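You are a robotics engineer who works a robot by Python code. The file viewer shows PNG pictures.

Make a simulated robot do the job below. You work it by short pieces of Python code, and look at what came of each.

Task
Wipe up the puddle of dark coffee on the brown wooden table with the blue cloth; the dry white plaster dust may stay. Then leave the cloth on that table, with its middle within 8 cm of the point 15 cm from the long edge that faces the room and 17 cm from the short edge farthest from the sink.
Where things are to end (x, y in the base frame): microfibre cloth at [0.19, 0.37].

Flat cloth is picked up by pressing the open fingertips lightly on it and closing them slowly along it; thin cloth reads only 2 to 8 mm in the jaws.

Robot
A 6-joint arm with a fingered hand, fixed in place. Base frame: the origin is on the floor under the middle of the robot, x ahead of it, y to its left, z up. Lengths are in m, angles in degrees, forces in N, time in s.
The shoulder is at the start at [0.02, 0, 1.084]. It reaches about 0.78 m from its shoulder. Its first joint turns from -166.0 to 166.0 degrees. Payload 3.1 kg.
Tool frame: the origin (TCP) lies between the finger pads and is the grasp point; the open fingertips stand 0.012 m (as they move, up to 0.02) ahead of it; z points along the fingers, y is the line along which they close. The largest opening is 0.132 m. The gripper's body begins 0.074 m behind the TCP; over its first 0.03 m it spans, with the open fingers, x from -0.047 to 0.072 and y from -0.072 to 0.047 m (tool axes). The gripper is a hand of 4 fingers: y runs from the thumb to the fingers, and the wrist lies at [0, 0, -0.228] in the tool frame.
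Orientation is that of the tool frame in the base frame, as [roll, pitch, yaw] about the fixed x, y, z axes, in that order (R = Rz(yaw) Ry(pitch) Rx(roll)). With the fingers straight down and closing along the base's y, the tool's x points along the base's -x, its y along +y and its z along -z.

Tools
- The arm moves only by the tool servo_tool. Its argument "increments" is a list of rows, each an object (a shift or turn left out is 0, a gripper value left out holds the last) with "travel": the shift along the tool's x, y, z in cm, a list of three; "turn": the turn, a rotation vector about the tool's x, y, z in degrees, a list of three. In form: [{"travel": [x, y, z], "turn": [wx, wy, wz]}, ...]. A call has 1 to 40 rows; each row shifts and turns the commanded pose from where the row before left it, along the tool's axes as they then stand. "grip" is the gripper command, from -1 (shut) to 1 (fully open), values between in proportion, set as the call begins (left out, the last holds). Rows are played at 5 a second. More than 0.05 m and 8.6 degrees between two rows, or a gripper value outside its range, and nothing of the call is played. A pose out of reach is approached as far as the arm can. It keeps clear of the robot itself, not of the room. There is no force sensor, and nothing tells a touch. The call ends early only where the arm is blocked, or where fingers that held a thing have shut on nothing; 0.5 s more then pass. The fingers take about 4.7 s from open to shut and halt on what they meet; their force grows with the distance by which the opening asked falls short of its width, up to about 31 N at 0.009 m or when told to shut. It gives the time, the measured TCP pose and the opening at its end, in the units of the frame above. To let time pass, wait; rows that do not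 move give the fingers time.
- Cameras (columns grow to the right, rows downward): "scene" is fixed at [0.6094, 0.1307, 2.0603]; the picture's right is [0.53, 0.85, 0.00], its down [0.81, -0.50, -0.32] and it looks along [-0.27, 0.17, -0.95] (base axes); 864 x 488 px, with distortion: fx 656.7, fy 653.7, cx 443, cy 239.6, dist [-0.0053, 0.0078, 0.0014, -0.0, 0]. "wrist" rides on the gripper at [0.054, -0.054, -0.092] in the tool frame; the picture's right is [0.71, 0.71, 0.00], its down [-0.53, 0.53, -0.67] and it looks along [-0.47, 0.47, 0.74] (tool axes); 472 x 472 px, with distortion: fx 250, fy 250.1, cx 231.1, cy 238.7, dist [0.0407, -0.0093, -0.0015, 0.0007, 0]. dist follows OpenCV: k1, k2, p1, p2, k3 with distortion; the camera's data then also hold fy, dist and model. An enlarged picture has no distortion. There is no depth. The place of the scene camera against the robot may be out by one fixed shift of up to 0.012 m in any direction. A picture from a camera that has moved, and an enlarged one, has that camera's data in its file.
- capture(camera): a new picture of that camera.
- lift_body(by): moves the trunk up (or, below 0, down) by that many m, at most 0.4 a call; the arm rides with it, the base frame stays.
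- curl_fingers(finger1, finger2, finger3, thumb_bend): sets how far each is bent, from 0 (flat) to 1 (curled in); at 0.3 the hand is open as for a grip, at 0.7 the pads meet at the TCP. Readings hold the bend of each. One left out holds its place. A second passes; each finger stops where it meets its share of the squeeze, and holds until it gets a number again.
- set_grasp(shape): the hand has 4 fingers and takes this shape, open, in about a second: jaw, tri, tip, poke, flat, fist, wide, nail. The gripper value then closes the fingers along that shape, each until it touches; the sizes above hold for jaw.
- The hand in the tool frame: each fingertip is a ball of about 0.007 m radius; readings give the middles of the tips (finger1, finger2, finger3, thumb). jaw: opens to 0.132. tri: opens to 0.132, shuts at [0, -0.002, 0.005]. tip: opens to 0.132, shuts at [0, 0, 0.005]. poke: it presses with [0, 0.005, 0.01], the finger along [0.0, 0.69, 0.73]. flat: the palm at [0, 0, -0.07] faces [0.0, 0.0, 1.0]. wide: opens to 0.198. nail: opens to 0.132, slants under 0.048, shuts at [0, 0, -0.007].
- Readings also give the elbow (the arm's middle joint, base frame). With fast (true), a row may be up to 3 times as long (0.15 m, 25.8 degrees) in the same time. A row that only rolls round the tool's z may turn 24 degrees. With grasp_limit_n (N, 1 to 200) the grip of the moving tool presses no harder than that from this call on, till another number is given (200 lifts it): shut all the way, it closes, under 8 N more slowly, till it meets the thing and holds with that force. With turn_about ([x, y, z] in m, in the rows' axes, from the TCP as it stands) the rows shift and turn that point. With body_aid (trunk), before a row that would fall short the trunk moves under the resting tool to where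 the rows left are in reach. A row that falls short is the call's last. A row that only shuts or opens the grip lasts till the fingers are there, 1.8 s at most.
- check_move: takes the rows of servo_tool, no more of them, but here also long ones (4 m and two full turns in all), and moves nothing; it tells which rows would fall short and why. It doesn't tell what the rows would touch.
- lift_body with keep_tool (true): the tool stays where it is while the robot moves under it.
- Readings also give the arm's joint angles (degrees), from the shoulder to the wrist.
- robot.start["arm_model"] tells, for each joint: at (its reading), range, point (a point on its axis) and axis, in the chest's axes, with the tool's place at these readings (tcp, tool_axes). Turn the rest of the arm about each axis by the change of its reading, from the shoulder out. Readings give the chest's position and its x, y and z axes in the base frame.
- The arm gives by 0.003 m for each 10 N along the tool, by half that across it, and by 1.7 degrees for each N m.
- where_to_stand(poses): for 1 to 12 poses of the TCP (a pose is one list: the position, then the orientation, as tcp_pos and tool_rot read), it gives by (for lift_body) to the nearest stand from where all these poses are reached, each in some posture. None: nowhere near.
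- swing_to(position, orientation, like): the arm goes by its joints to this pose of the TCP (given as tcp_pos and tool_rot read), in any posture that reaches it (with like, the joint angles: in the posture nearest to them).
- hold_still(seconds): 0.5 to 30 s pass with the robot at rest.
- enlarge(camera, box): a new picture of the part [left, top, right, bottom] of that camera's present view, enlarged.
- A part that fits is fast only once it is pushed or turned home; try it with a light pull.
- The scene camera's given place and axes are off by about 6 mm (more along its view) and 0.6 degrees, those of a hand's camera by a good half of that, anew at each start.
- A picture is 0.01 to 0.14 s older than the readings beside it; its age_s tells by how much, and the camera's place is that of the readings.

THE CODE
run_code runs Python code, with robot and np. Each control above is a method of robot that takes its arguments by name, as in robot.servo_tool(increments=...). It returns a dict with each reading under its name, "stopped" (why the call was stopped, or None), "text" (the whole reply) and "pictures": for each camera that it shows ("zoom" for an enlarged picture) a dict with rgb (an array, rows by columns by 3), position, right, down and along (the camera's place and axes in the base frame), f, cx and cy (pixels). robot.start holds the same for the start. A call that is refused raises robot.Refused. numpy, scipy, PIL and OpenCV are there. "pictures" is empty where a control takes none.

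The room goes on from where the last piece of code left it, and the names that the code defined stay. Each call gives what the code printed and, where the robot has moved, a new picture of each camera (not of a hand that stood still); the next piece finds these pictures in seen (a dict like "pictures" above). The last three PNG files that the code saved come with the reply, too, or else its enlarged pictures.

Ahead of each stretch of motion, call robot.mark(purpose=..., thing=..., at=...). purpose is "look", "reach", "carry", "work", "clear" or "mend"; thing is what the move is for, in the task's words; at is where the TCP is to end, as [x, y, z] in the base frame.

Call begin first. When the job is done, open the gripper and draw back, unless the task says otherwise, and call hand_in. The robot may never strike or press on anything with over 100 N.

Request:
begin()

```text
The code runs in /workdir/runs/start0.
t: 0.0
tcp_pos: [0.0287, 0.4383, 0.9955]
tool_rot: [-179.8, -0.1, 180.0]
gripper_width: 0.1319
shape: jaw
bend: [0.3, 0.3, 0.3, 0.3]
fingertips: [[0.0718, 0.0007, 0.0054], [0.0002, 0.0717, 0.0055], [-0.0722, -0.0003, 0.0054], [-0.0003, -0.0732, 0.0049]]
joint angles: [-88.8, 32.0, 0.0, 81.2, 0.0, 66.7, -1.2]
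elbow: [0.0229, 0.1736, 1.3009]
trunk travel left (down, up): [-0.209, 0.177]
chest position: [0.0008, 0.0019, 1.083]
chest axes: [[1.0, 0.0, -0.0001], [0.0, 1.0, -0.0019], [0.0001, 0.0019, 1.0]]
at 0 s; pictures: scene, wrist
```

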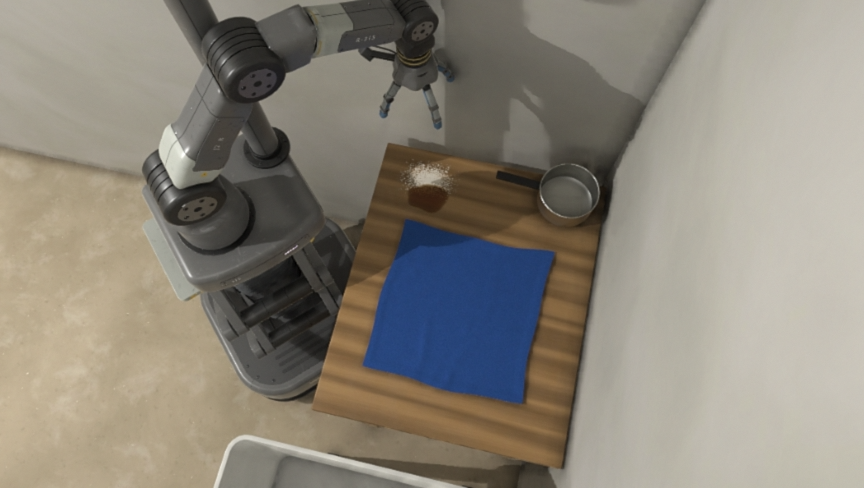

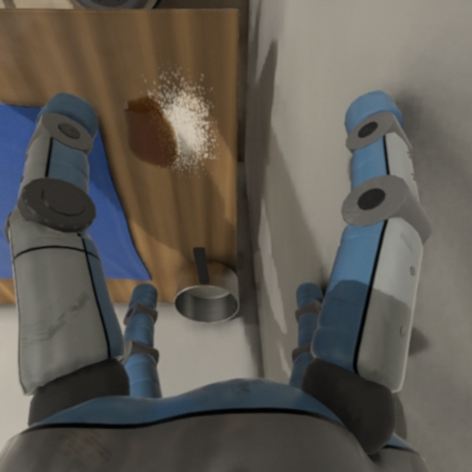

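```python
import numpy as np, cv2
from PIL import Image
print(robot.start.keys())
for k,v in robot.start.items():
    if k!='pictures': print(k, v)
for c,p in robot.start['pictures'].items():
    print(c,{k:v for k,v in p.items() if k!='rgb'})
z=robot.enlarge(camera='scene', box=[290,120,640,480])
print(z['text'])
Z0=z['pictures']['zoom']
print({k:v for k,v in Z0.items() if k!='rgb'}, Z0['rgb'].shape)
Image.fromarray(Z0['rgb']).save('z0.png')
z=robot.enlarge(camera='scene', box=[370,130,490,250])
Z1=z['pictures']['zoom']
Image.fromarray(Z1['rgb']).save('z1.png')
```

```text
dict_keys(['stopped', 'text', 't', 'tcp_pos', 'tool_rot', 'gripper_width', 'shape', 'bend', 'fingertips', 'joint angles', 'elbow', 'trunk travel left (down, up)', 'chest position', 'chest axes', 'pictures', 'arm_model'])
stopped None
text t: 0.0
tcp_pos: [0.0287, 0.4383, 0.9955]
tool_rot: [-179.8, -0.1, 180.0]
gripper_width: 0.1319
shape: jaw
bend: [0.3, 0.3, 0.3, 0.3]
fingertips: [[0.0718, 0.0007, 0.0054], [0.0002, 0.0717, 0.0055], [-0.0722, -0.0003, 0.0054], [-0.0003, -0.0732, 0.0049]]
joint angles: [-88.8, 32.0, 0.0, 81.2, 0.0, 66.7, -1.2]
elbow: [0.0229, 0.1736, 1.3009]
trunk travel left (down, up): [-0.209, 0.177]
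chest position: [0.0008, 0.0019, 1.083]
chest axes: [[1.0, 0.0, -0.0001], [0.0, 1.0, -0.0019], [0.0001, 0.0019, 1.0]]
t 0.0
tcp_pos [0.0287, 0.4383, 0.9955]
tool_rot [-179.8, -0.1, 180.0]
gripper_width 0.1319
shape jaw
bend [0.3, 0.3, 0.3, 0.3]
fingertips [[0.0718, 0.0007, 0.0054], [0.0002, 0.0717, 0.0055], [-0.0722, -0.0003, 0.0054], [-0.0003, -0.0732, 0.0049]]
joint angles [-88.8, 32.0, 0.0, 81.2, 0.0, 66.7, -1.2]
elbow [0.0229, 0.1736, 1.3009]
trunk travel left (down, up) [-0.209, 0.177]
chest position [0.0008, 0.0019, 1.083]
chest axes [[1.0, 0.0, -0.0001], [0.0, 1.0, -0.0019], [0.0001, 0.0019, 1.0]]
arm_model {'at': [-88.78, 32.0, 0.0, 81.21, 0.0, 66.74, -1.22], 'range': [[-164.0, 164.0], [-84.0, 118.0], [0.0, 0.0], [2.0, 147.0], [-164.0, 164.0], [-115.0, 115.0], [-172.0, 172.0]], 'point': [[0.0199, -0.0018, -0.1504], [0.0199, -0.0021, 0.0007], [0.0208, 0.0415, 0.0707], [0.0235, 0.1715, 0.2162], [0.0255, 0.2643, 0.2132], [0.0291, 0.4333, 0.141], [0.0291, 0.4335, 0.071]], 'axis': [[0.0001, 0.0019, -1.0], [-0.9998, 0.0213, -0.0001], [0.0, 0.0, 0.0], [-0.9998, 0.0213, -0.0001], [0.0196, 0.9196, -0.3923], [-0.9998, 0.0213, -0.0001], [0.0002, 0.0028, -1.0]], 'slides': [False, False, False, False, False, False, False], 'tcp': [0.0292, 0.4339, -0.0868], 'tool_axes': [[-1.0, 0.0, -0.0002], [0.0, 1.0, 0.0028], [0.0002, 0.0028, -1.0]]}
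scene {'position': array([0.6094, 0.1307, 2.0603]), 'right': array([0.5269, 0.8499, 0.    ]), 'down': array([ 0.8059, -0.4996, -0.3175]), 'along': array([-0.2699,  0.1673, -0.9483]), 'f': 656.7, 'cx': 443.0, 'cy': 239.6, 'fy': 653.7, 'dist': array([-0.0053,  0.0078,  0.0014, -0.    ,  0.    ]), 'model': 'radial', 'age_s': 0.019}
wrist {'position': array([-0.0258,  0.3832,  1.0855]), 'right': array([-7.073e-01,  7.069e-01, -2.000e-04]), 'down': array([0.5253, 0.5257, 0.6691]), 'along': array([ 0.4731,  0.4732, -0.7432]), 'f': 250.0, 'cx': 231.1, 'cy': 238.7, 'fy': 250.1, 'dist': array([ 0.0407, -0.0093, -0.0015,  0.0007,  0.    ]), 'model': 'radial', 'age_s': 0.023}
1.34 times; it has an f, cx and cy of its own
{'position': array([0.6094, 0.1307, 2.0603]), 'right': array([0.5269, 0.8499, 0.    ]), 'down': array([ 0.8059, -0.4996, -0.3175]), 'along': array([-0.2699,  0.1673, -0.9483]), 'f': 883.1, 'cx': 402.2, 'cy': 161.7, 'age_s': 0.019} (486, 864, 3)
at 0 s; pictures: z0.png, z1.png
```

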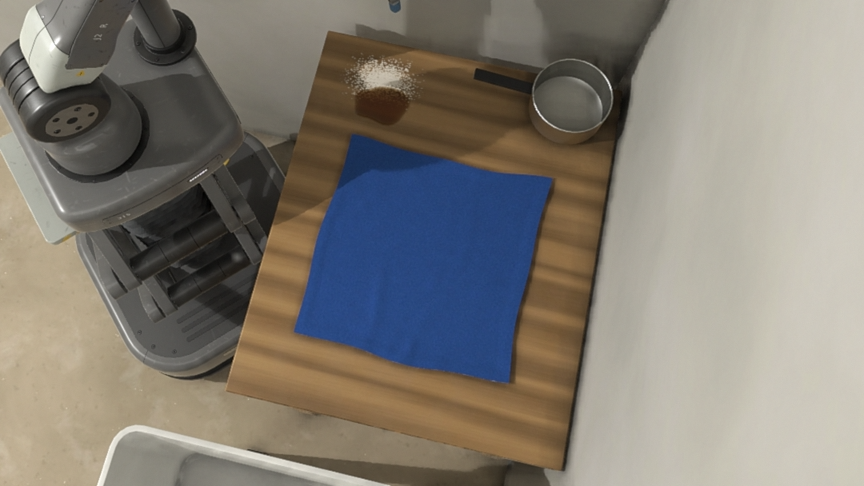

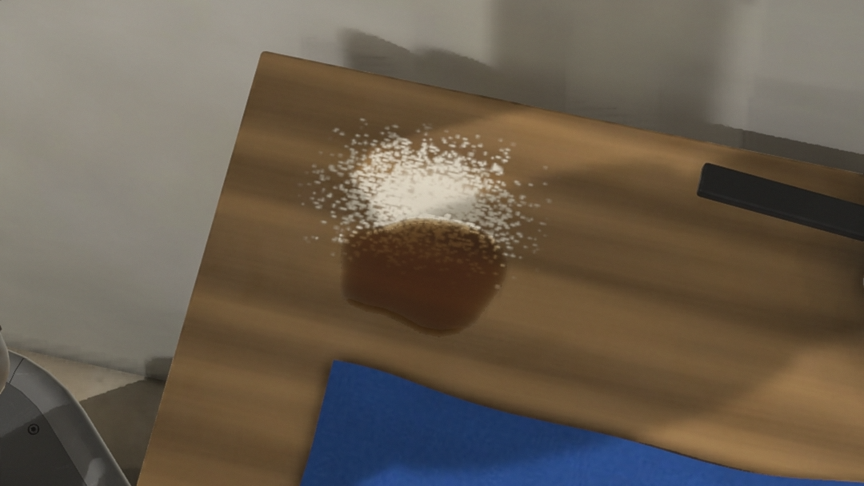

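```python
z=robot.enlarge(camera='wrist', box=[80,0,280,200]); W1=z['pictures']['zoom']; Image.fromarray(W1['rgb']).save('w1.png')
print({k:v for k,v in W1.items() if k!='rgb'}, W1['rgb'].shape)
z=robot.enlarge(camera='wrist', box=[80,170,280,370]); W2=z['pictures']['zoom']; Image.fromarray(W2['rgb']).save('w2.png')
print({k:v for k,v in W2.items() if k!='rgb'}, W2['rgb'].shape)
z=robot.enlarge(camera='scene', box=[470,150,630,270]); Z2=z['pictures']['zoom']; Image.fromarray(Z2['rgb']).save('z2.png')
```

```text
{'position': array([-0.0258,  0.3832,  1.0855]), 'right': array([-7.073e-01,  7.069e-01, -2.000e-04]), 'down': array([0.5253, 0.5257, 0.6691]), 'along': array([ 0.4731,  0.4732, -0.7432]), 'f': 596.3, 'cx': 355.7, 'cy': 556.7, 'age_s': 0.023} (472, 472, 3)
{'position': array([-0.0258,  0.3832,  1.0855]), 'right': array([-7.073e-01,  7.069e-01, -2.000e-04]), 'down': array([0.5253, 0.5257, 0.6691]), 'along': array([ 0.4731,  0.4732, -0.7432]), 'f': 594.9, 'cx': 355.5, 'cy': 162.4, 'age_s': 0.023} (472, 472, 3)
at 0 s; pictures: w1.png, w2.png, z2.png
```

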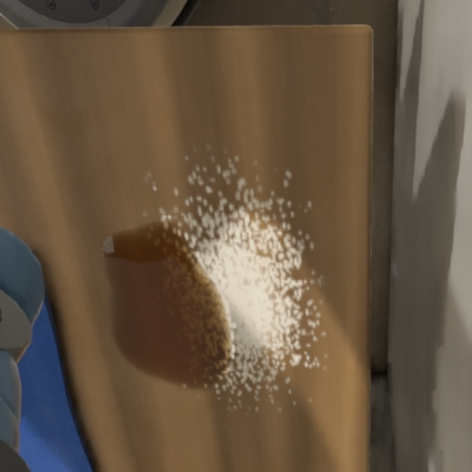

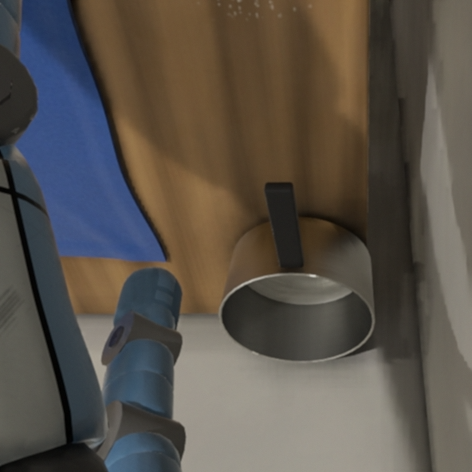

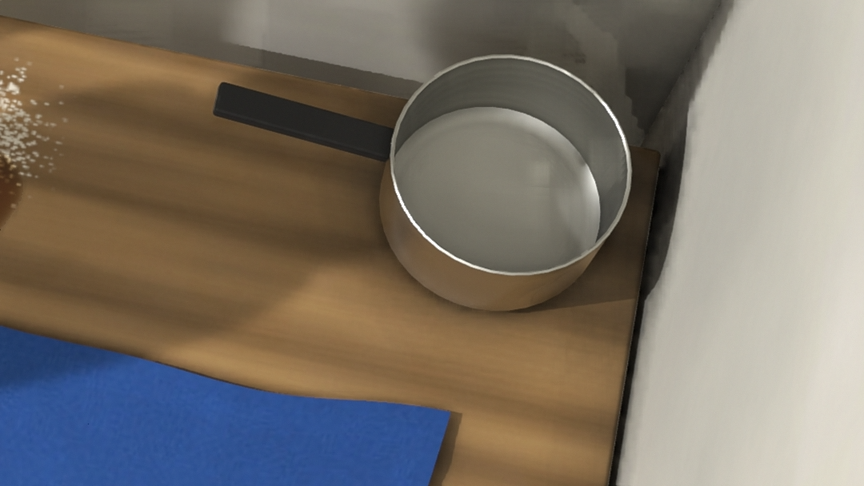

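```python
from scipy.spatial.transform import Rotation as Rot
np.set_printoptions(precision=4, suppress=True)
def ray(p,u,v):
    f=p['f']; fy=p.get('fy',f)
    if 'dist' in p and p['dist'] is not None:
        K=np.array([[f,0,p['cx']],[0,fy,p['cy']],[0,0,1]])
        x,y=cv2.undistortPoints(np.array([[[u,v]]],float),K,np.array(p['dist'],float))[0,0]
    else:
        x=(u-p['cx'])/f; y=(v-p['cy'])/fy
    d=np.array(p['along'])+x*np.array(p['right'])+y*np.array(p['down'])
    return np.array(p['position'],float), d/np.linalg.norm(d)
def onz(p,u,v,z):
    o,d=ray(p,u,v); return o+d*(z-o[2])/d[2]
def proj(p,X):
    X=np.atleast_2d(X)-p['position']
    c=np.stack([X@p['right'],X@p['down'],X@p['along']],1)
    f=p['f']; fy=p.get('fy',f)
    K=np.array([[f,0,p['cx']],[0,fy,p['cy']],[0,0,1]])
    d=np.array(p['dist'],float) if 'dist' in p else np.zeros(5)
    return cv2.projectPoints(c,np.zeros(3),np.zeros(3),K,d)[0][:,0]
def tri(*obs):
    A=np.zeros((3,3));b=np.zeros(3);rs=[]
    for p,u,v in obs:
        o,d=ray(p,u,v);M=np.eye(3)-np.outer(d,d);A+=M;b+=M@o;rs.append((o,M))
    X=np.linalg.solve(A,b)
    return X,[round(float(np.linalg.norm(M@(X-o))),4) for o,M in rs]
print('table corner',tri((Z1,263,51),(W1,372,26)))
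print('cloth corner',tri((Z2,451,411),(W2,166,261)))
print('handle end',tri((Z2,219,96),(W2,279,187)))
print('puddle corner',tri((Z1,346,299),(W1,104,238)))
for zt in (0.72,0.74,0.76):
    print(zt)
    print(' table',[onz(Z0,u,v,zt)[:2] for u,v in [(328,31),(227,391),(563,470),(627,92)]])
    print(' cloth',[onz(Z0,u,v,zt)[:2] for u,v in [(353,135),(295,332),(510,382),(552,179)]])
```

```text
table corner (array([-0.0307,  0.3863,  0.7275]), [0.0037, 0.0037])
cloth corner (array([0.3818, 0.5511, 0.7562]), [0.006, 0.006])
handle end (array([0.191 , 0.5265, 0.8201]), [0.0059, 0.0059])
puddle corner (array([0.1265, 0.3468, 0.7417]), [0.0034, 0.0034])
0.72
 table [array([-0.0352,  0.3832]), array([ 0.3946, -0.0397]), array([0.7453, 0.3175]), array([0.32  , 0.7449])]
 cloth [array([0.1473, 0.3235]), array([0.3725, 0.0879]), array([0.6035, 0.3217]), array([0.3781, 0.5543])]
0.74
 table [array([-0.0255,  0.3795]), array([ 0.3978, -0.0371]), array([0.7433, 0.3147]), array([0.3243, 0.7357])]
 cloth [array([0.1542, 0.3207]), array([0.376 , 0.0886]), array([0.6036, 0.3188]), array([0.3815, 0.548 ])]
0.76
 table [array([-0.0159,  0.3757]), array([ 0.401 , -0.0346]), array([0.7412, 0.312 ]), array([0.3286, 0.7266])]
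 cloth [array([0.1611, 0.3178]), array([0.3796, 0.0892]), array([0.6037, 0.316 ]), array([0.385 , 0.5417])]
at 0 s; pictures: none, as the robot has not moved
```

```python
S=robot.start
def Rm(r): return Rot.from_euler('xyz',r['tool_rot'],degrees=True).as_matrix()
tips=np.array(S['tcp_pos'])+np.array(S['fingertips'])@Rm(S).T
z=robot.enlarge(camera='scene', box=[345,50,490,135]); Z3=z['pictures']['zoom']
im=Z3['rgb'].copy()
pp=proj(Z3,tips); print(tips,pp)
for u,v in pp: cv2.circle(im,(int(round(u)),int(round(v))),3,(255,0,0),-1)
Image.fromarray(im).save('z3.png')
W0=S['pictures']['wrist']
im=cv2.resize(W0['rgb'],None,fx=2,fy=2,interpolation=cv2.INTER_CUBIC)
for u,v in proj(W0,tips): cv2.circle(im,(int(round(2*u+.5)),int(round(2*v+.5))),3,(255,0,0),-1)
Image.fromarray(im).save('w0.png')
C=np.array([-0.033,0.384]); eu=np.array([1,-1])/2**.5; ev=np.array([1,1])/2**.5
def uv2xy(u,v): return C+u*eu+v*ev
def xy2uv(p): d=np.array(p)[:2]-C; return np.array([d@eu,d@ev])
def topdown(p,zt,u0=-0.1,u1=0.65,v0=-0.1,v1=0.55,s=1200,grid=0.05):
    us=np.arange(u0,u1,1/s); vs=np.arange(v0,v1,1/s)
    V,U=np.meshgrid(vs,us)
    X=np.stack([C[0]+U*eu[0]+V*ev[0],C[1]+U*eu[1]+V*ev[1],np.full(U.shape,zt)],-1).reshape(-1,3)-p['position']
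    x=(X@p['right'])/(X@p['along']); y=(X@p['down'])/(X@p['along'])
    if 'dist' in p:
        k1,k2,p1,p2,k3=p['dist']; r2=x*x+y*y; k=1+k1*r2+k2*r2*r2
        x,y=x*k+2*p1*x*y+p2*(r2+2*x*x), y*k+p1*(r2+2*y*y)+2*p2*x*y
    mx=(p['f']*x+p['cx']).reshape(U.shape).astype(np.float32); my=(p.get('fy',p['f'])*y+p['cy']).reshape(U.shape).astype(np.float32)
    im=cv2.remap(p['rgb'],mx,my,cv2.INTER_CUBIC)
    if grid:
        ov=im.copy()
        for g in np.arange(np.ceil(u0/grid),u1/grid)*grid:
            r=int(round((g-u0)*s)); cv2.line(ov,(0,r),(im.shape[1],r),(0,255,0),1); cv2.putText(im,'u%.2f'%g,(0,r-2),0,0.4,(255,255,0),1); cv2.putText(ov,'u%.2f'%g,(0,r-2),0,0.4,(255,255,0),1)
        for g in np.arange(np.ceil(v0/grid),v1/grid)*grid:
            c=int(round((g-v0)*s)); cv2.line(ov,(c,0),(c,im.shape[0]),(0,255,0),1); cv2.putText(im,'v%.2f'%g,(c+2,12),0,0.4,(255,255,0),1); cv2.putText(ov,'v%.2f'%g,(c+2,12),0,0.4,(255,255,0),1)
        im=cv2.addWeighted(im,0.75,ov,0.25,0)
    return im
Image.fromarray(topdown(Z0,0.73)).save('top.png')
```

```text
[[-0.0431  0.439   0.9902]
 [ 0.0285  0.51    0.9898]
 [ 0.1009  0.438   0.99  ]
 [ 0.029   0.3651  0.9909]] [[331.461   62.5189]
 [626.2315 124.3225]
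 [556.0979 391.1133]
 [248.3621 327.5364]]
at 0 s; pictures: z3.png, w0.png, top.png
```

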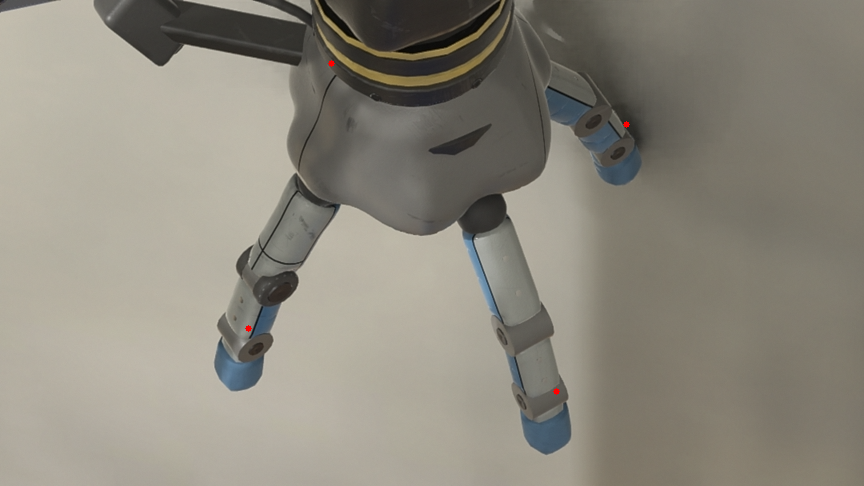

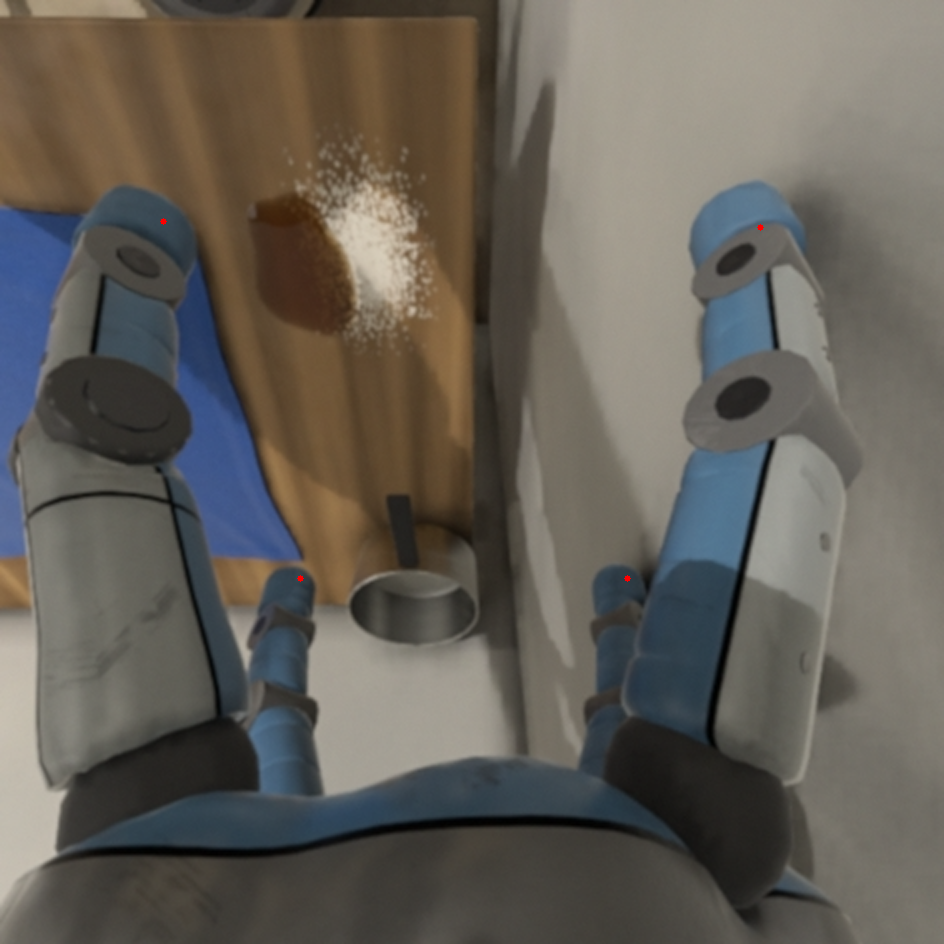

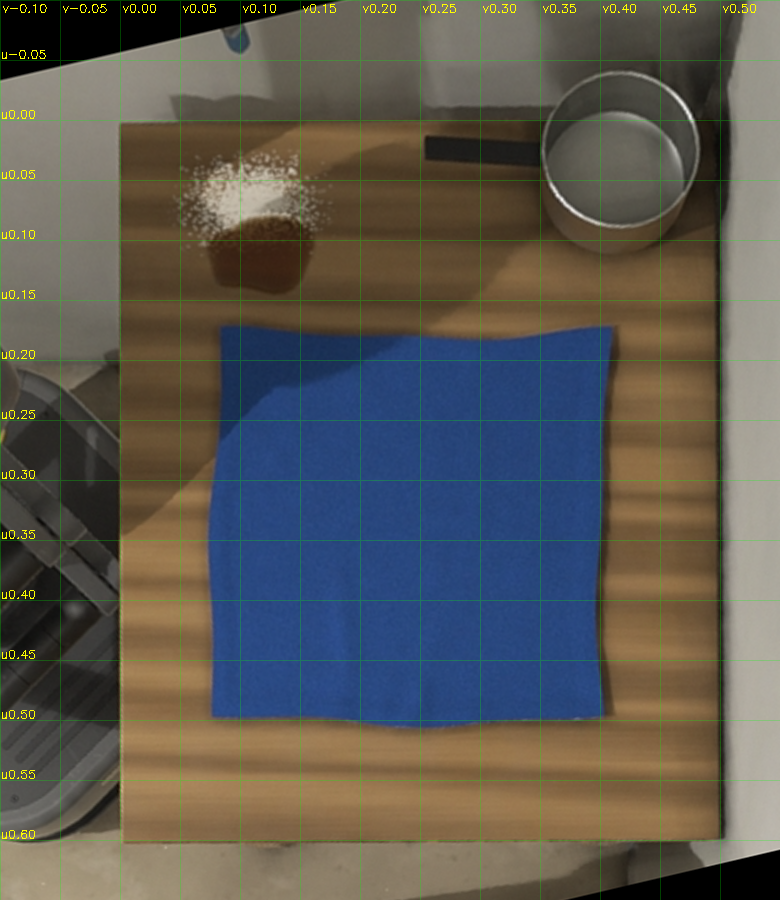

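```python
from scipy.optimize import least_squares
def corr(p,x):
    q=dict(p); A=np.stack([p['right'],p['down'],p['along']],1)
    B=A@Rot.from_rotvec(x[3:6]).as_matrix()
    q['position']=p['position']+A@x[:3]; q['right'],q['down'],q['along']=B.T
    return q
pairs=[((Z1,263,51),(W1,372,26),0.0),((Z2,451,411),(W2,166,261),0.004),((Z2,221,87),(W2,279,190),None),((Z1,346,299),(W1,104,238),0.0)]
def res(x):
    xs,xw,zt=x[:6],x[6:12],x[12]; r=[]
    r+=list(xs[:3]/0.007)+list(xs[3:]/np.radians(0.45))+list(xw[:3]/0.0025)+list(xw[3:]/np.radians(0.25))
    r+=list(((proj(corr(Z3,xs),tips[1:])-np.array([[617,164],[546,433],[239,369]]))/4).ravel())
    r+=list(((proj(corr(W0,xw),tips)-np.array([[745,232],[620,589],[290,590],[138,234]])/2)/3).ravel())
    for a,b,h in pairs:
        X,e=tri((corr(a[0],xs),)+a[1:],(corr(b[0],xw),)+b[1:])
        o,d=ray(corr(a[0],xs),*a[1:]); r+=list(np.cross(X-o,d)/0.001)
        if h is not None: r.append((X[2]-zt-h)/0.002)
    T=[onz(corr(Z0,xs),u,v,zt) for u,v in [(328,31),(227,391),(563,470)]]
    a=(T[1]-T[0]);b=T[2]-T[1]; r.append(a@b/np.linalg.norm(a)/np.linalg.norm(b)/0.005)
    return np.array(r)
x0=np.zeros(13);x0[12]=0.73
sol=least_squares(res,x0); xs,xw,zt=sol.x[:6],sol.x[6:12],sol.x[12]
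print(xs,xw,zt,np.sqrt(np.linalg.inv(sol.jac.T@sol.jac)[12,12])); print(sol.fun.round(1))
T=[onz(corr(Z0,xs),u,v,zt) for u,v in [(328,31),(227,391),(563,470),(627,92)]]
print(T,[xy2uv(t) for t in T])
print([xy2uv(onz(corr(Z0,xs),u,v,zt+.003)) for u,v in [(353,135),(295,332),(510,382),(552,179)]])
print('handle',tri((corr(Z2,xs),221,87),(corr(W2,xw),279,190)))
cmd_p=np.array(S['tcp_pos']); cmd_R=Rm(S)
RD=Rot.from_euler('xyz',[180,0,180],degrees=True).as_matrix()
def rows_for(poses,p=None,R=None):
    p=cmd_p if p is None else p; R=cmd_R if R is None else R; rows=[]
    for q,Q in poses:
        rows.append({'travel':[float(a) for a in (R.T@(q-p))*100],'turn':[float(a) for a in Rot.from_matrix(R.T@Q).as_rotvec(degrees=True)]}); p,R=q,Q
    return rows
def P(u,v,z): return np.array([*uv2xy(u,v),z])
print(robot.check_move(increments=rows_for([(P(.265,.17,.80),RD),(P(.265,.17,.745),RD),(P(.08,.07,.745),RD),(P(.08,.17,.745),RD),(P(.12,.12,.95),RD)]))['text'])
```

```text
[ 0.0004 -0.0037  0.0005  0.0076  0.0017  0.0029] [ 0.0027 -0.0021  0.0015  0.0026  0.0005  0.001 ] 0.7533146109753318 0.002817688148669775
[ 0.1 -0.5  0.1  1.   0.2  0.4  1.1 -0.9  0.6  0.6  0.1  0.2 -0.2  0.3
  0.2 -0.3  0.  -0.   0.3  0.8 -0.2 -0.5 -0.2 -0.4  0.4 -0.6 -0.4  0.2
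  0.2 -0.4 -0.6 -0.1  0.1  0.4  1.3  0.4 -0.3 -0.1  0.   0.  -0.   0.1]
[array([-0.032 ,  0.3884,  0.7533]), array([ 0.3883, -0.0267,  0.7533]), array([0.7317, 0.3208, 0.7533]), array([0.3171, 0.7412, 0.7533])] [array([-0.0024,  0.0038]), array([0.5883, 0.0075]), array([0.5854, 0.4961]), array([-0.0051,  0.5002])]
[array([0.1672, 0.0889]), array([0.4854, 0.081 ]), array([0.4846, 0.4012]), array([0.1683, 0.4075])]
handle (array([0.1814, 0.5311, 0.8281]), [0.0014, 0.0014])
every row is in reach
fingertips at the last pose, as now bent (base frame): [[0.065, 0.383, 0.945], [0.137, 0.455, 0.945], [0.209, 0.383, 0.945], [0.137, 0.31, 0.945]]
at 0 s; pictures: scene, wrist
```

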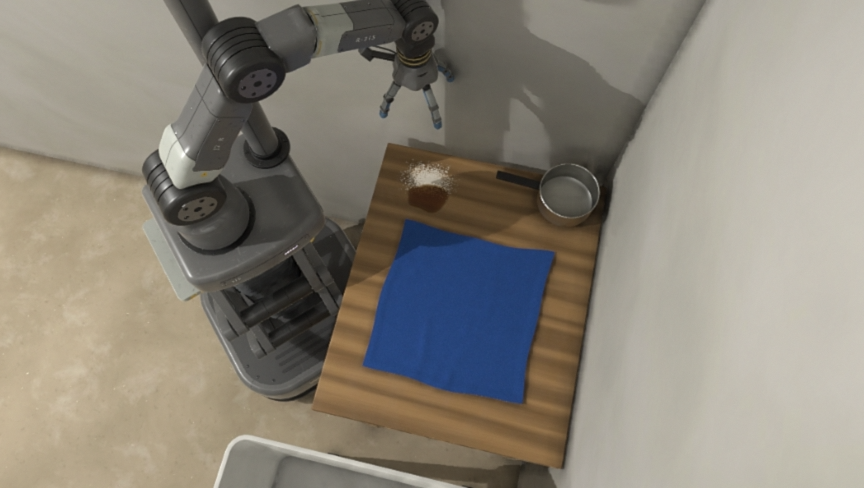

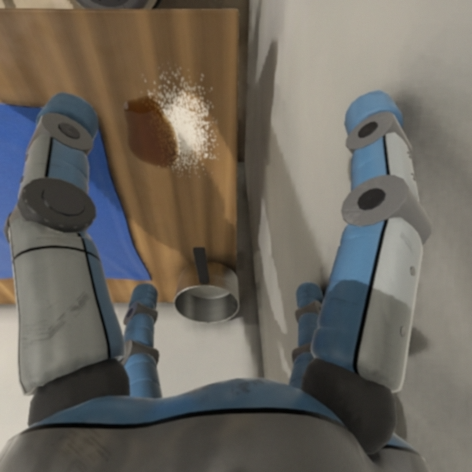

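```python
from scipy.interpolate import PchipInterpolator
def smooth(pts,n):
    pts=np.array(pts); d=np.r_[0,np.cumsum(np.linalg.norm(np.diff(pts,axis=0),axis=1))]
    f=PchipInterpolator(d/d[-1],pts,axis=0); t=np.arange(1,n+1)/n
    return list(f(3*t**2-2*t**3))
def show(r):
    print('t',r['t'],'stopped',r['stopped'],'tcp',r['tcp_pos'],'uv',xy2uv(r['tcp_pos']),'rot',r['tool_rot'],'err mm',((np.array(r['tcp_pos'])-cmd_p)*1000).round(1),'w',r['gripper_width'],'bend',r['bend'])
    print('  tips',r['fingertips'],'tip bottoms',(np.array(r['tcp_pos'])+np.array(r['fingertips'])@Rm(r).T)[:,2]-0.007)
def go(pts,R=None,**kw):
    global cmd_p,cmd_R,last
    R=cmd_R if R is None else R; n=len(pts); rv=Rot.from_matrix(cmd_R.T@R).as_rotvec()
    poses=[(np.array(q),cmd_R@Rot.from_rotvec(rv*(i+1)/n).as_matrix()) for i,q in enumerate(pts)]
    last=robot.servo_tool(increments=rows_for(poses),**kw)
    cmd_p,cmd_R=poses[-1]; show(last)
    if last['stopped']: print(last['text'])
    return last
G=(0.262,0.18)
robot.mark(purpose='reach',thing='blue cloth',at=P(*G,0.765).tolist())
r=go(smooth([cmd_p,P(.17,.145,.93),P(*G,.83)],12),RD)
Wh=robot.capture(camera='wrist')['pictures']['wrist']
```

```text
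t 3.5 stopped None tcp [0.2823, 0.3264, 0.8301] uv [0.2637 0.1822] rot [179.9, -0.2, -180.0] err mm [2.8 0.4 0.1] w 0.1319 bend [0.3, 0.3, 0.3, 0.3]
  tips [[0.0718, 0.0007, 0.0054], [0.0002, 0.0717, 0.0055], [-0.0722, -0.0003, 0.0054], [-0.0003, -0.0732, 0.0049]] tip bottoms [0.818  0.8177 0.8174 0.8181]
at 4 s; pictures: scene, wrist
```

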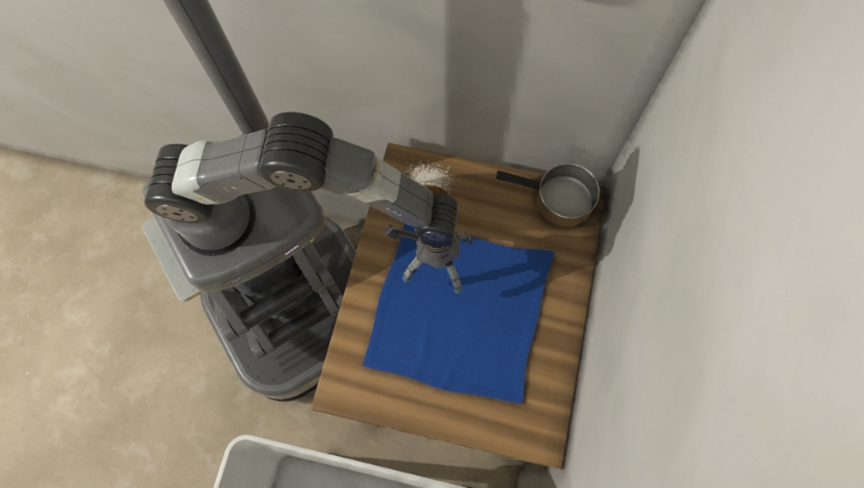

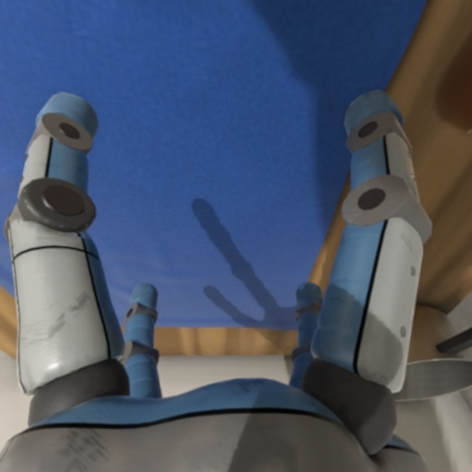

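```python
Wh1=robot.enlarge(camera='wrist', box=[312,0,472,160])['pictures']['zoom']
ims=[]
for zz in (0.744,0.752,0.760):
    a=topdown(corr(W1,xw),zz,0.06,0.22,0.05,0.25,2000,0.02); b=topdown(corr(Wh1,xw),zz,0.06,0.22,0.05,0.25,2000,0.02); c=topdown(corr(Z1,xs),zz,0.06,0.22,0.05,0.25,2000,0.02)
    ims.append(np.vstack([a,b,c]))
Image.fromarray(np.hstack(ims)).save('cmp.png')
tips2=np.array(r['tcp_pos'])+np.array(r['fingertips'])@Rm(r).T
Z4=robot.enlarge(camera='scene', box=[385,220,530,302])['pictures']['zoom']
im=Z4['rgb'].copy()
for u,v in proj(corr(Z4,xs),tips2): cv2.circle(im,(int(round(u)),int(round(v))),3,(255,0,0),-1)
Image.fromarray(im).save('z4.png')
Image.fromarray(Wh1['rgb']).save('wh1.png')
print(r['text'])
```

```text
t: 3.5
tcp_pos: [0.2823, 0.3264, 0.8301]
tool_rot: [179.9, -0.2, -180.0]
gripper_width: 0.1319
shape: jaw
bend: [0.3, 0.3, 0.3, 0.3]
fingertips: [[0.0718, 0.0007, 0.0054], [0.0002, 0.0717, 0.0055], [-0.0722, -0.0003, 0.0054], [-0.0003, -0.0732, 0.0049]]
joint angles: [-51.1, 46.2, 0.0, 95.5, 0.3, 38.1, -39.2]
elbow: [0.1587, 0.1725, 1.2504]
joints allow a turn about the tool's z of: [210.0, -130.0]
trunk travel left (down, up): [-0.209, 0.177]
chest position: [0.0008, 0.0023, 1.0838]
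chest axes: [[1.0, 0.0, -0.0008], [0.0, 1.0, -0.0017], [0.0008, 0.0017, 1.0]]
at 4 s; pictures: cmp.png, z4.png, wh1.png
```

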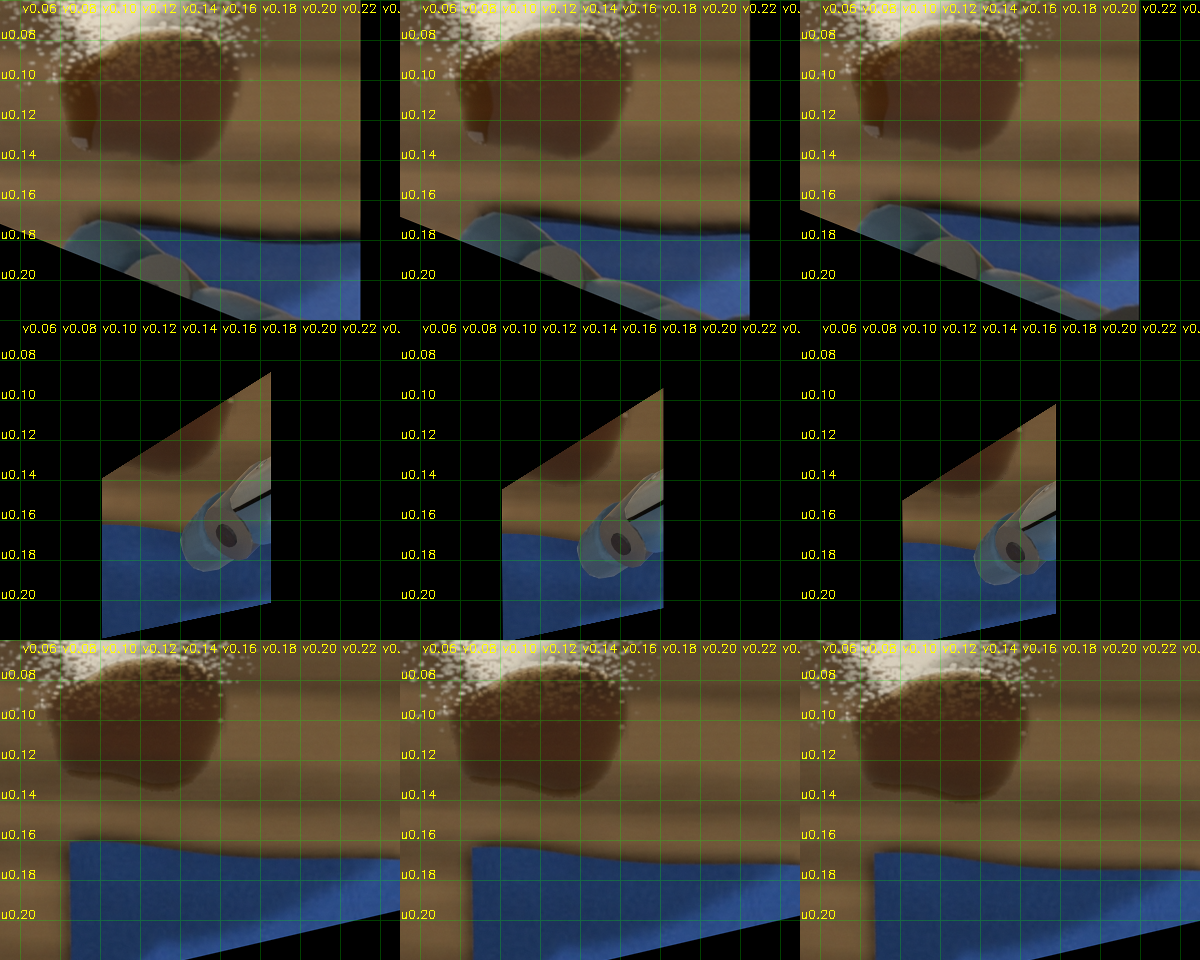

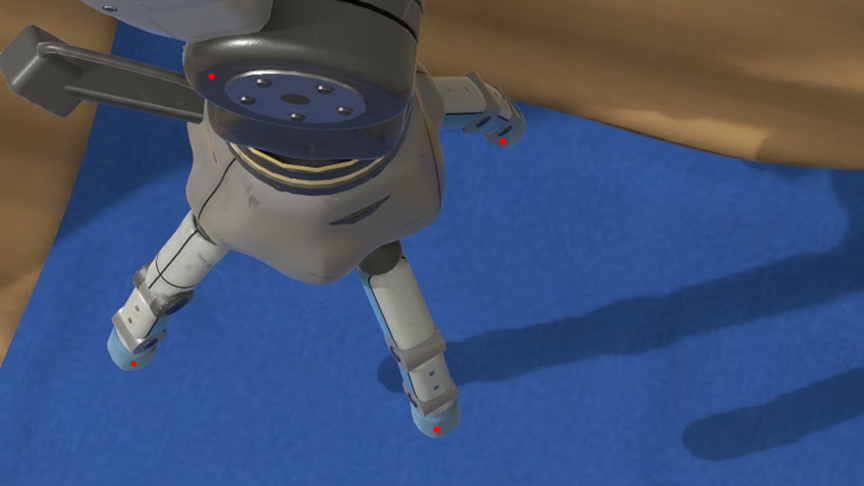

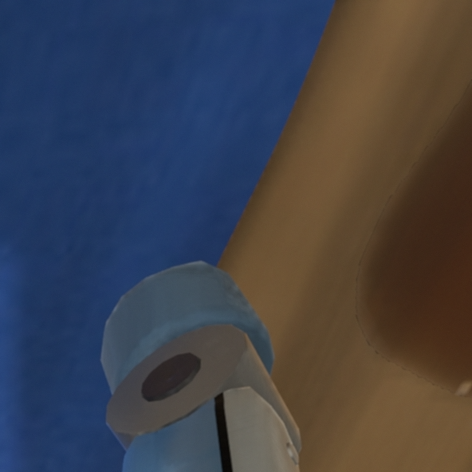

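```python
ZT=0.749
r=go(smooth([cmd_p,P(*G,.763)],8))
```

```text
t 5.4 stopped None tcp [0.2802, 0.3256, 0.7648] uv [0.2628 0.1802] rot [179.9, -0.2, -180.0] err mm [ 0.7 -0.4  1.8] w 0.1319 bend [0.3, 0.3, 0.3, 0.3]
  tips [[0.073, 0.0001, 0.0047], [0.0002, 0.0717, 0.0055], [-0.0722, -0.0003, 0.0054], [-0.0003, -0.0732, 0.0049]] tip bottoms [0.7534 0.7524 0.7521 0.7528]
at 5 s; pictures: scene, wrist
```

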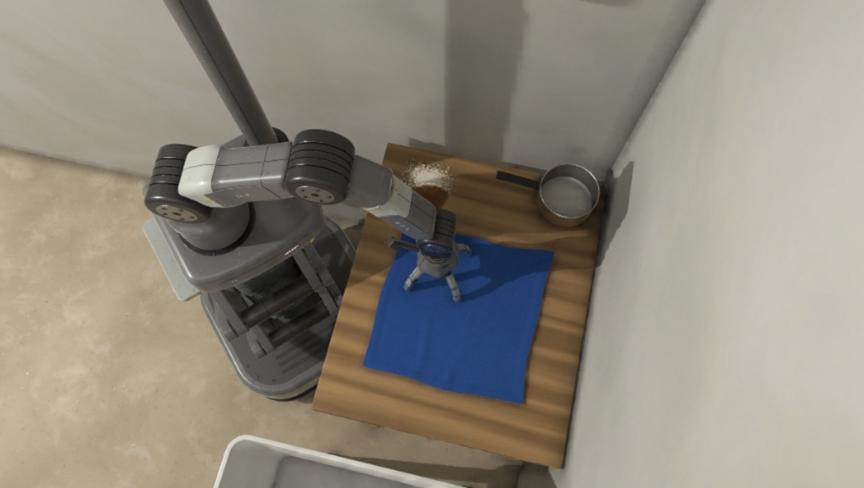

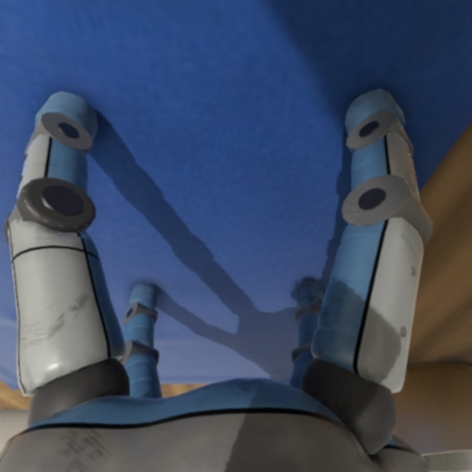

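```python
robot.mark(purpose='reach',thing='blue cloth',at=P(*G,0.765).tolist())
def arc(s): s=np.clip(s,0,1); return 0.0072*(1-(2*s-1)**2)
r=go([P(*G,.7628+arc(min((i+1)*0.2/4.7,0.5))) for i in range(11)],grip=0.0)
```

```text
t 8.4 stopped None tcp [0.2811, 0.3253, 0.7693] uv [0.2636 0.1806] rot [179.9, -0.2, -180.0] err mm [ 1.6 -0.7 -0.7] w 0.0307 bend [0.65, 0.65, 0.65, 0.58]
  tips [[0.0154, -0.0004, 0.0044], [0.0005, 0.0165, 0.0053], [-0.0166, 0.0, 0.0042], [-0.0005, -0.0247, 0.005]] tip bottoms [0.758  0.757  0.758  0.7573]
at 8 s; pictures: scene, wrist
```

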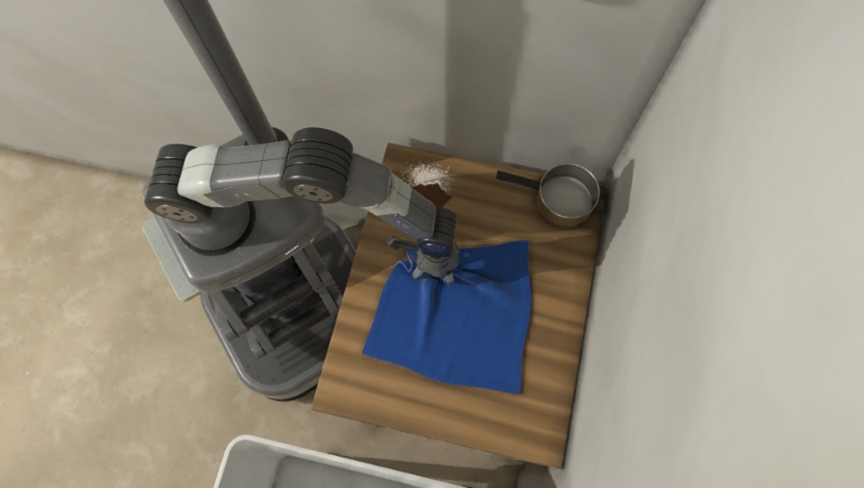

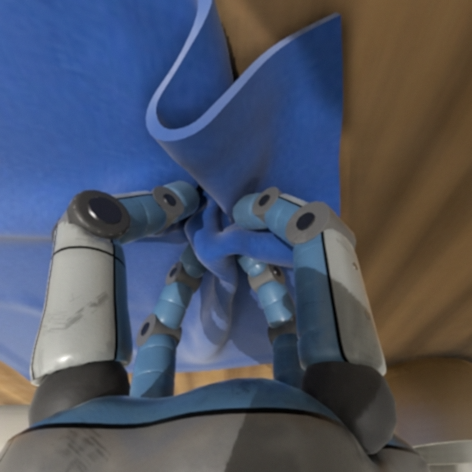

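```python
r=go([P(*G,z) for z in (.765,.763,.7625,.7625,.7625,.7625)],grip=-1.0)
Zs=robot.enlarge(camera='scene', box=[340,140,600,400])['pictures']['zoom']
```

```text
t 9.7 stopped None tcp [0.2792, 0.3257, 0.7659] uv [0.262  0.1795] rot [179.8, -0.1, -180.0] err mm [-0.3 -0.3  3.4] w 0.0265 bend [0.71, 0.7, 0.7, 0.62]
  tips [[0.01, 0.0007, 0.0012], [-0.0002, 0.0107, 0.0021], [-0.01, -0.0004, 0.001], [-0.0003, -0.0131, 0.0005]] tip bottoms [0.7577 0.7568 0.7579 0.7584]
at 10 s; pictures: scene, wrist, 020_zoom.png
```

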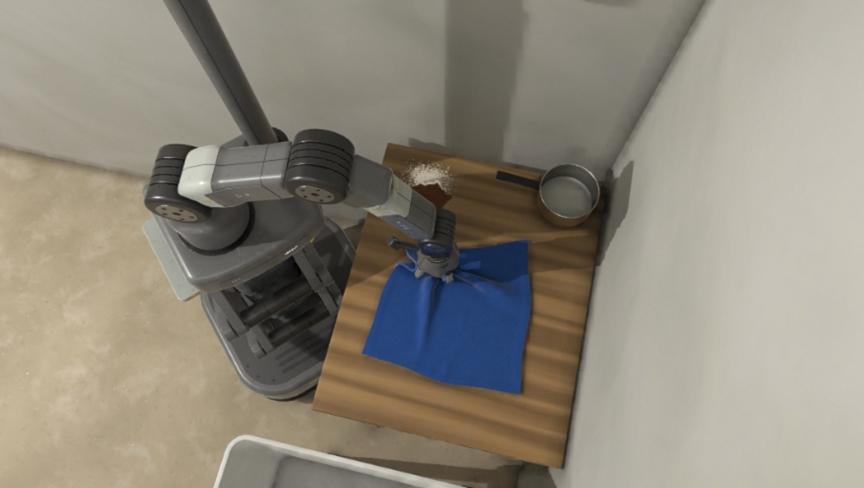

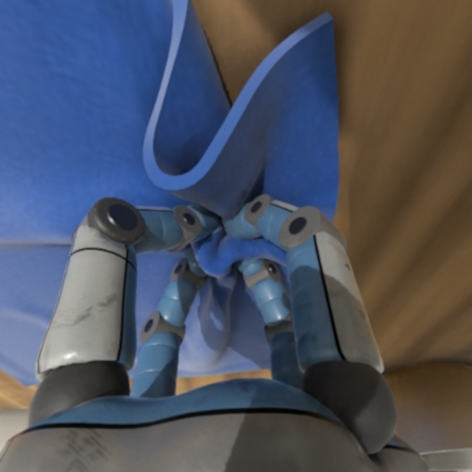

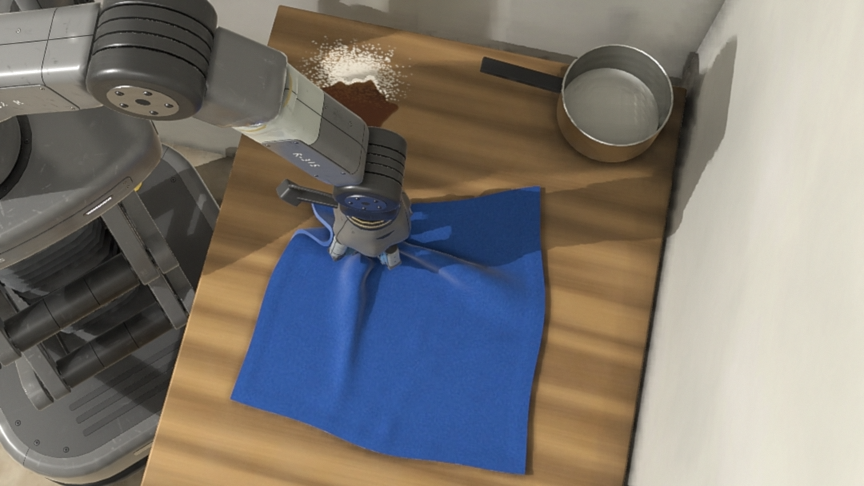

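```python
Z5=robot.enlarge(camera='scene', box=[370,140,500,225])['pictures']['zoom']
Image.fromarray(Z5['rgb']).save('z5.png')
a=topdown(corr(Z1,xs),ZT,-0.01,0.22,-0.01,0.25,2400,0.02); b=topdown(corr(Z5,xs),ZT,-0.01,0.22,-0.01,0.25,2400,0.02)
Image.fromarray(np.hstack([a,b])).save('cmp.png')
Image.fromarray(topdown(corr(Zs,xs),ZT+.003)).save('top.png')
```

```text
at 10 s; pictures: z5.png, cmp.png, top.png
```

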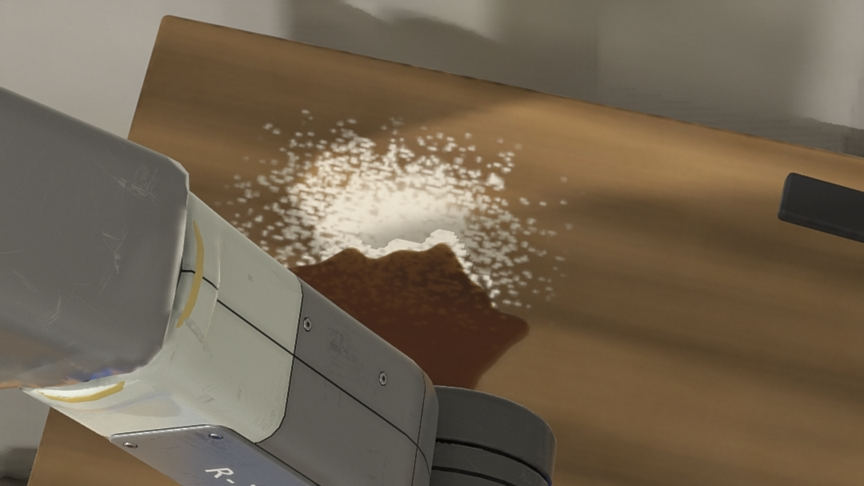

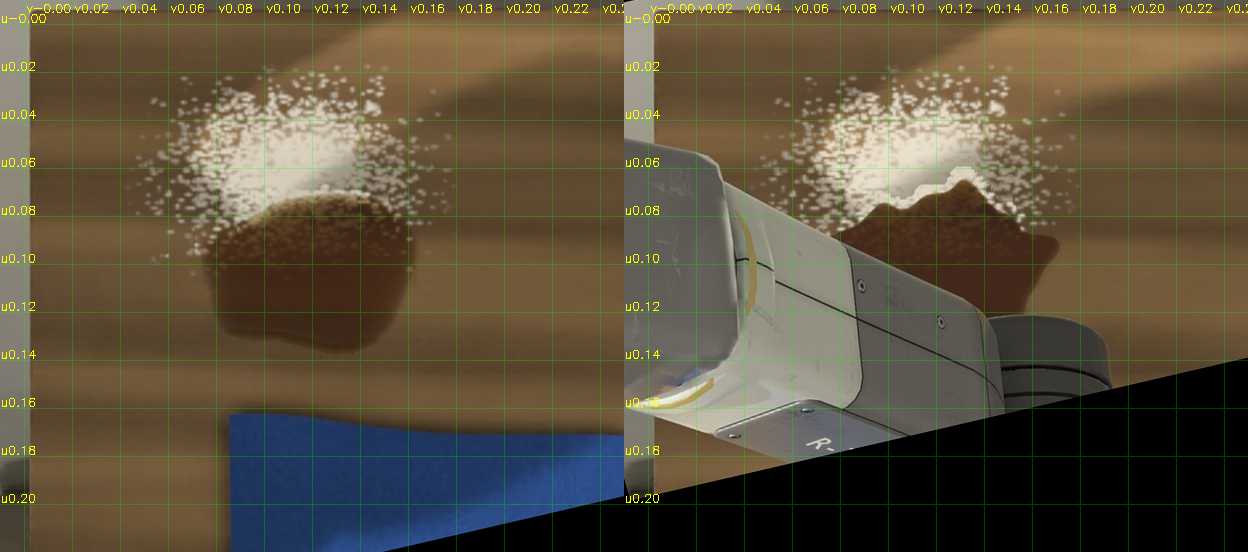

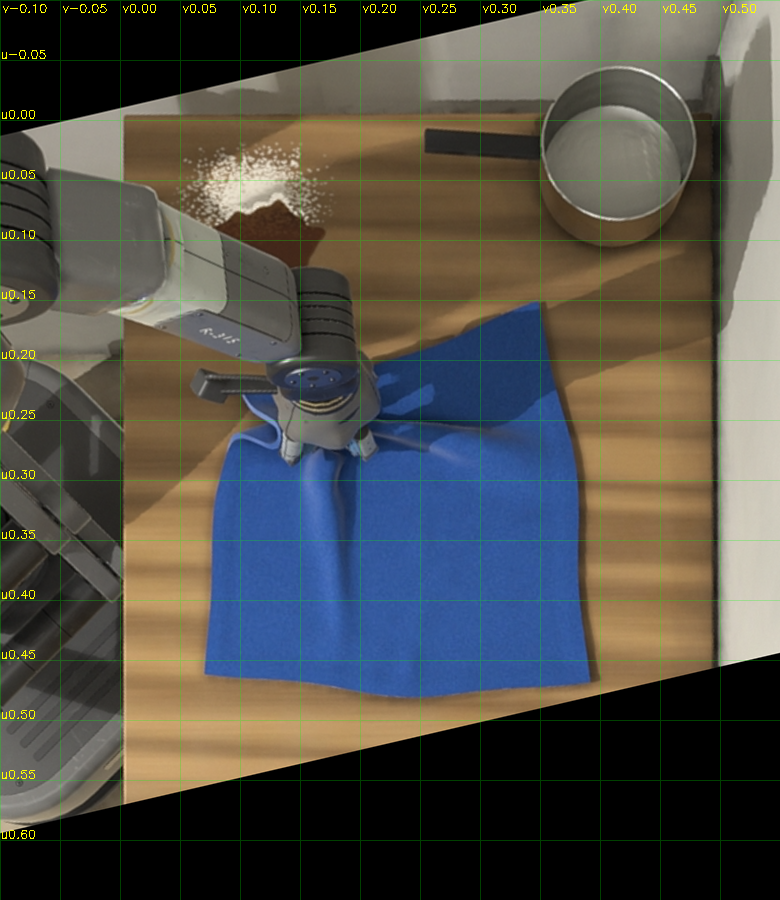

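```python
robot.mark(purpose='carry',thing='blue cloth',at=P(.105,.115,.766).tolist())
r=go(smooth([cmd_p,P(.245,.172,.80),P(.18,.143,.82),P(.108,.116,.805)],12))
Zs=robot.enlarge(camera='scene', box=[340,120,600,380])['pictures']['zoom']
```

```text
t 12.5 stopped None tcp [0.1261, 0.3898, 0.8035] uv [0.1084 0.1166] rot [179.9, -0.1, -180.0] err mm [ 0.7  0.1 -1.5] w 0.0258 bend [0.71, 0.7, 0.7, 0.62]
  tips [[0.0089, 0.0005, 0.0011], [-0.0002, 0.0107, 0.0021], [-0.01, -0.0004, 0.001], [-0.0003, -0.0131, 0.0005]] tip bottoms [0.7954 0.7944 0.7955 0.796 ]
at 13 s; pictures: scene, wrist, 024_zoom.png
```

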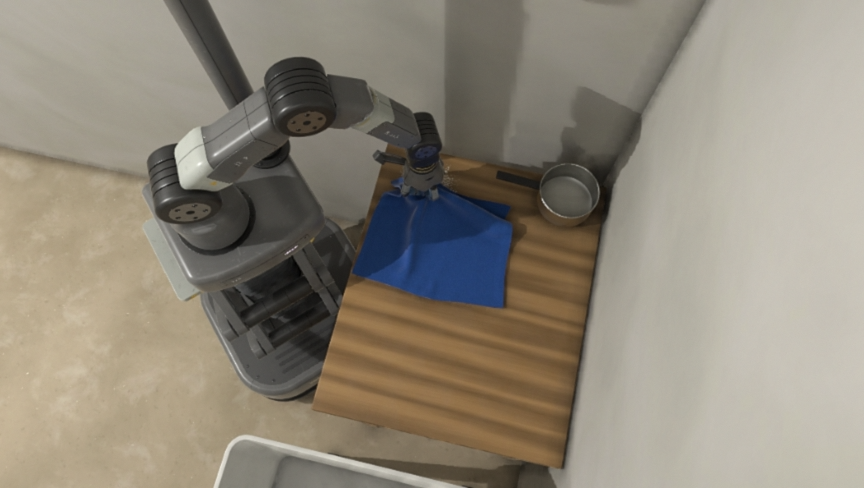

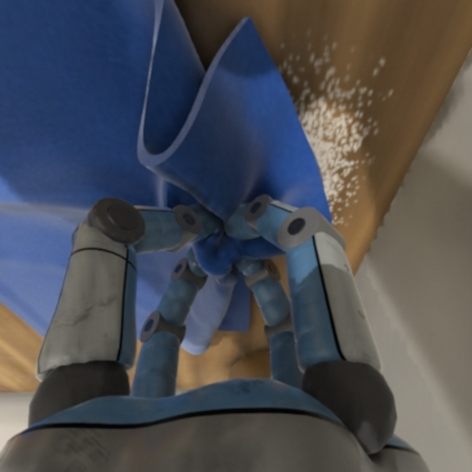

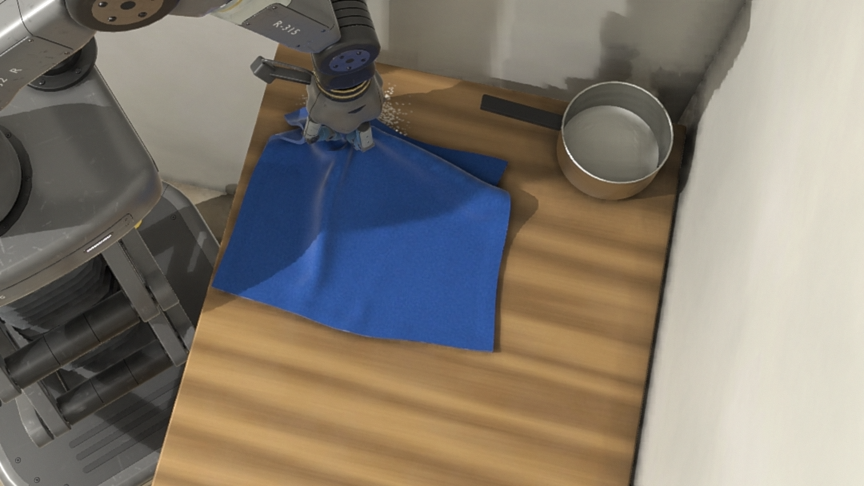

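```python
robot.mark(purpose='work',thing='puddle of dark coffee',at=P(.102,.116,.765).tolist())
pts=smooth([cmd_p,P(.102,.116,.763)],7)
r=go(pts+[pts[-1]]*8)
Zs=robot.enlarge(camera='scene', box=[345,130,525,280])['pictures']['zoom']
```

```text
t 15.7 stopped None tcp [0.1221, 0.3935, 0.7655] uv [0.103  0.1164] rot [179.8, -0.2, -179.9] err mm [ 1.  -0.4  2.5] w 0.0258 bend [0.71, 0.7, 0.7, 0.62]
  tips [[0.0089, 0.0005, 0.0011], [-0.0002, 0.0107, 0.0021], [-0.01, -0.0004, 0.001], [-0.0003, -0.0131, 0.0005]] tip bottoms [0.7574 0.7564 0.7575 0.758 ]
at 16 s; pictures: scene, wrist, 027_zoom.png
```

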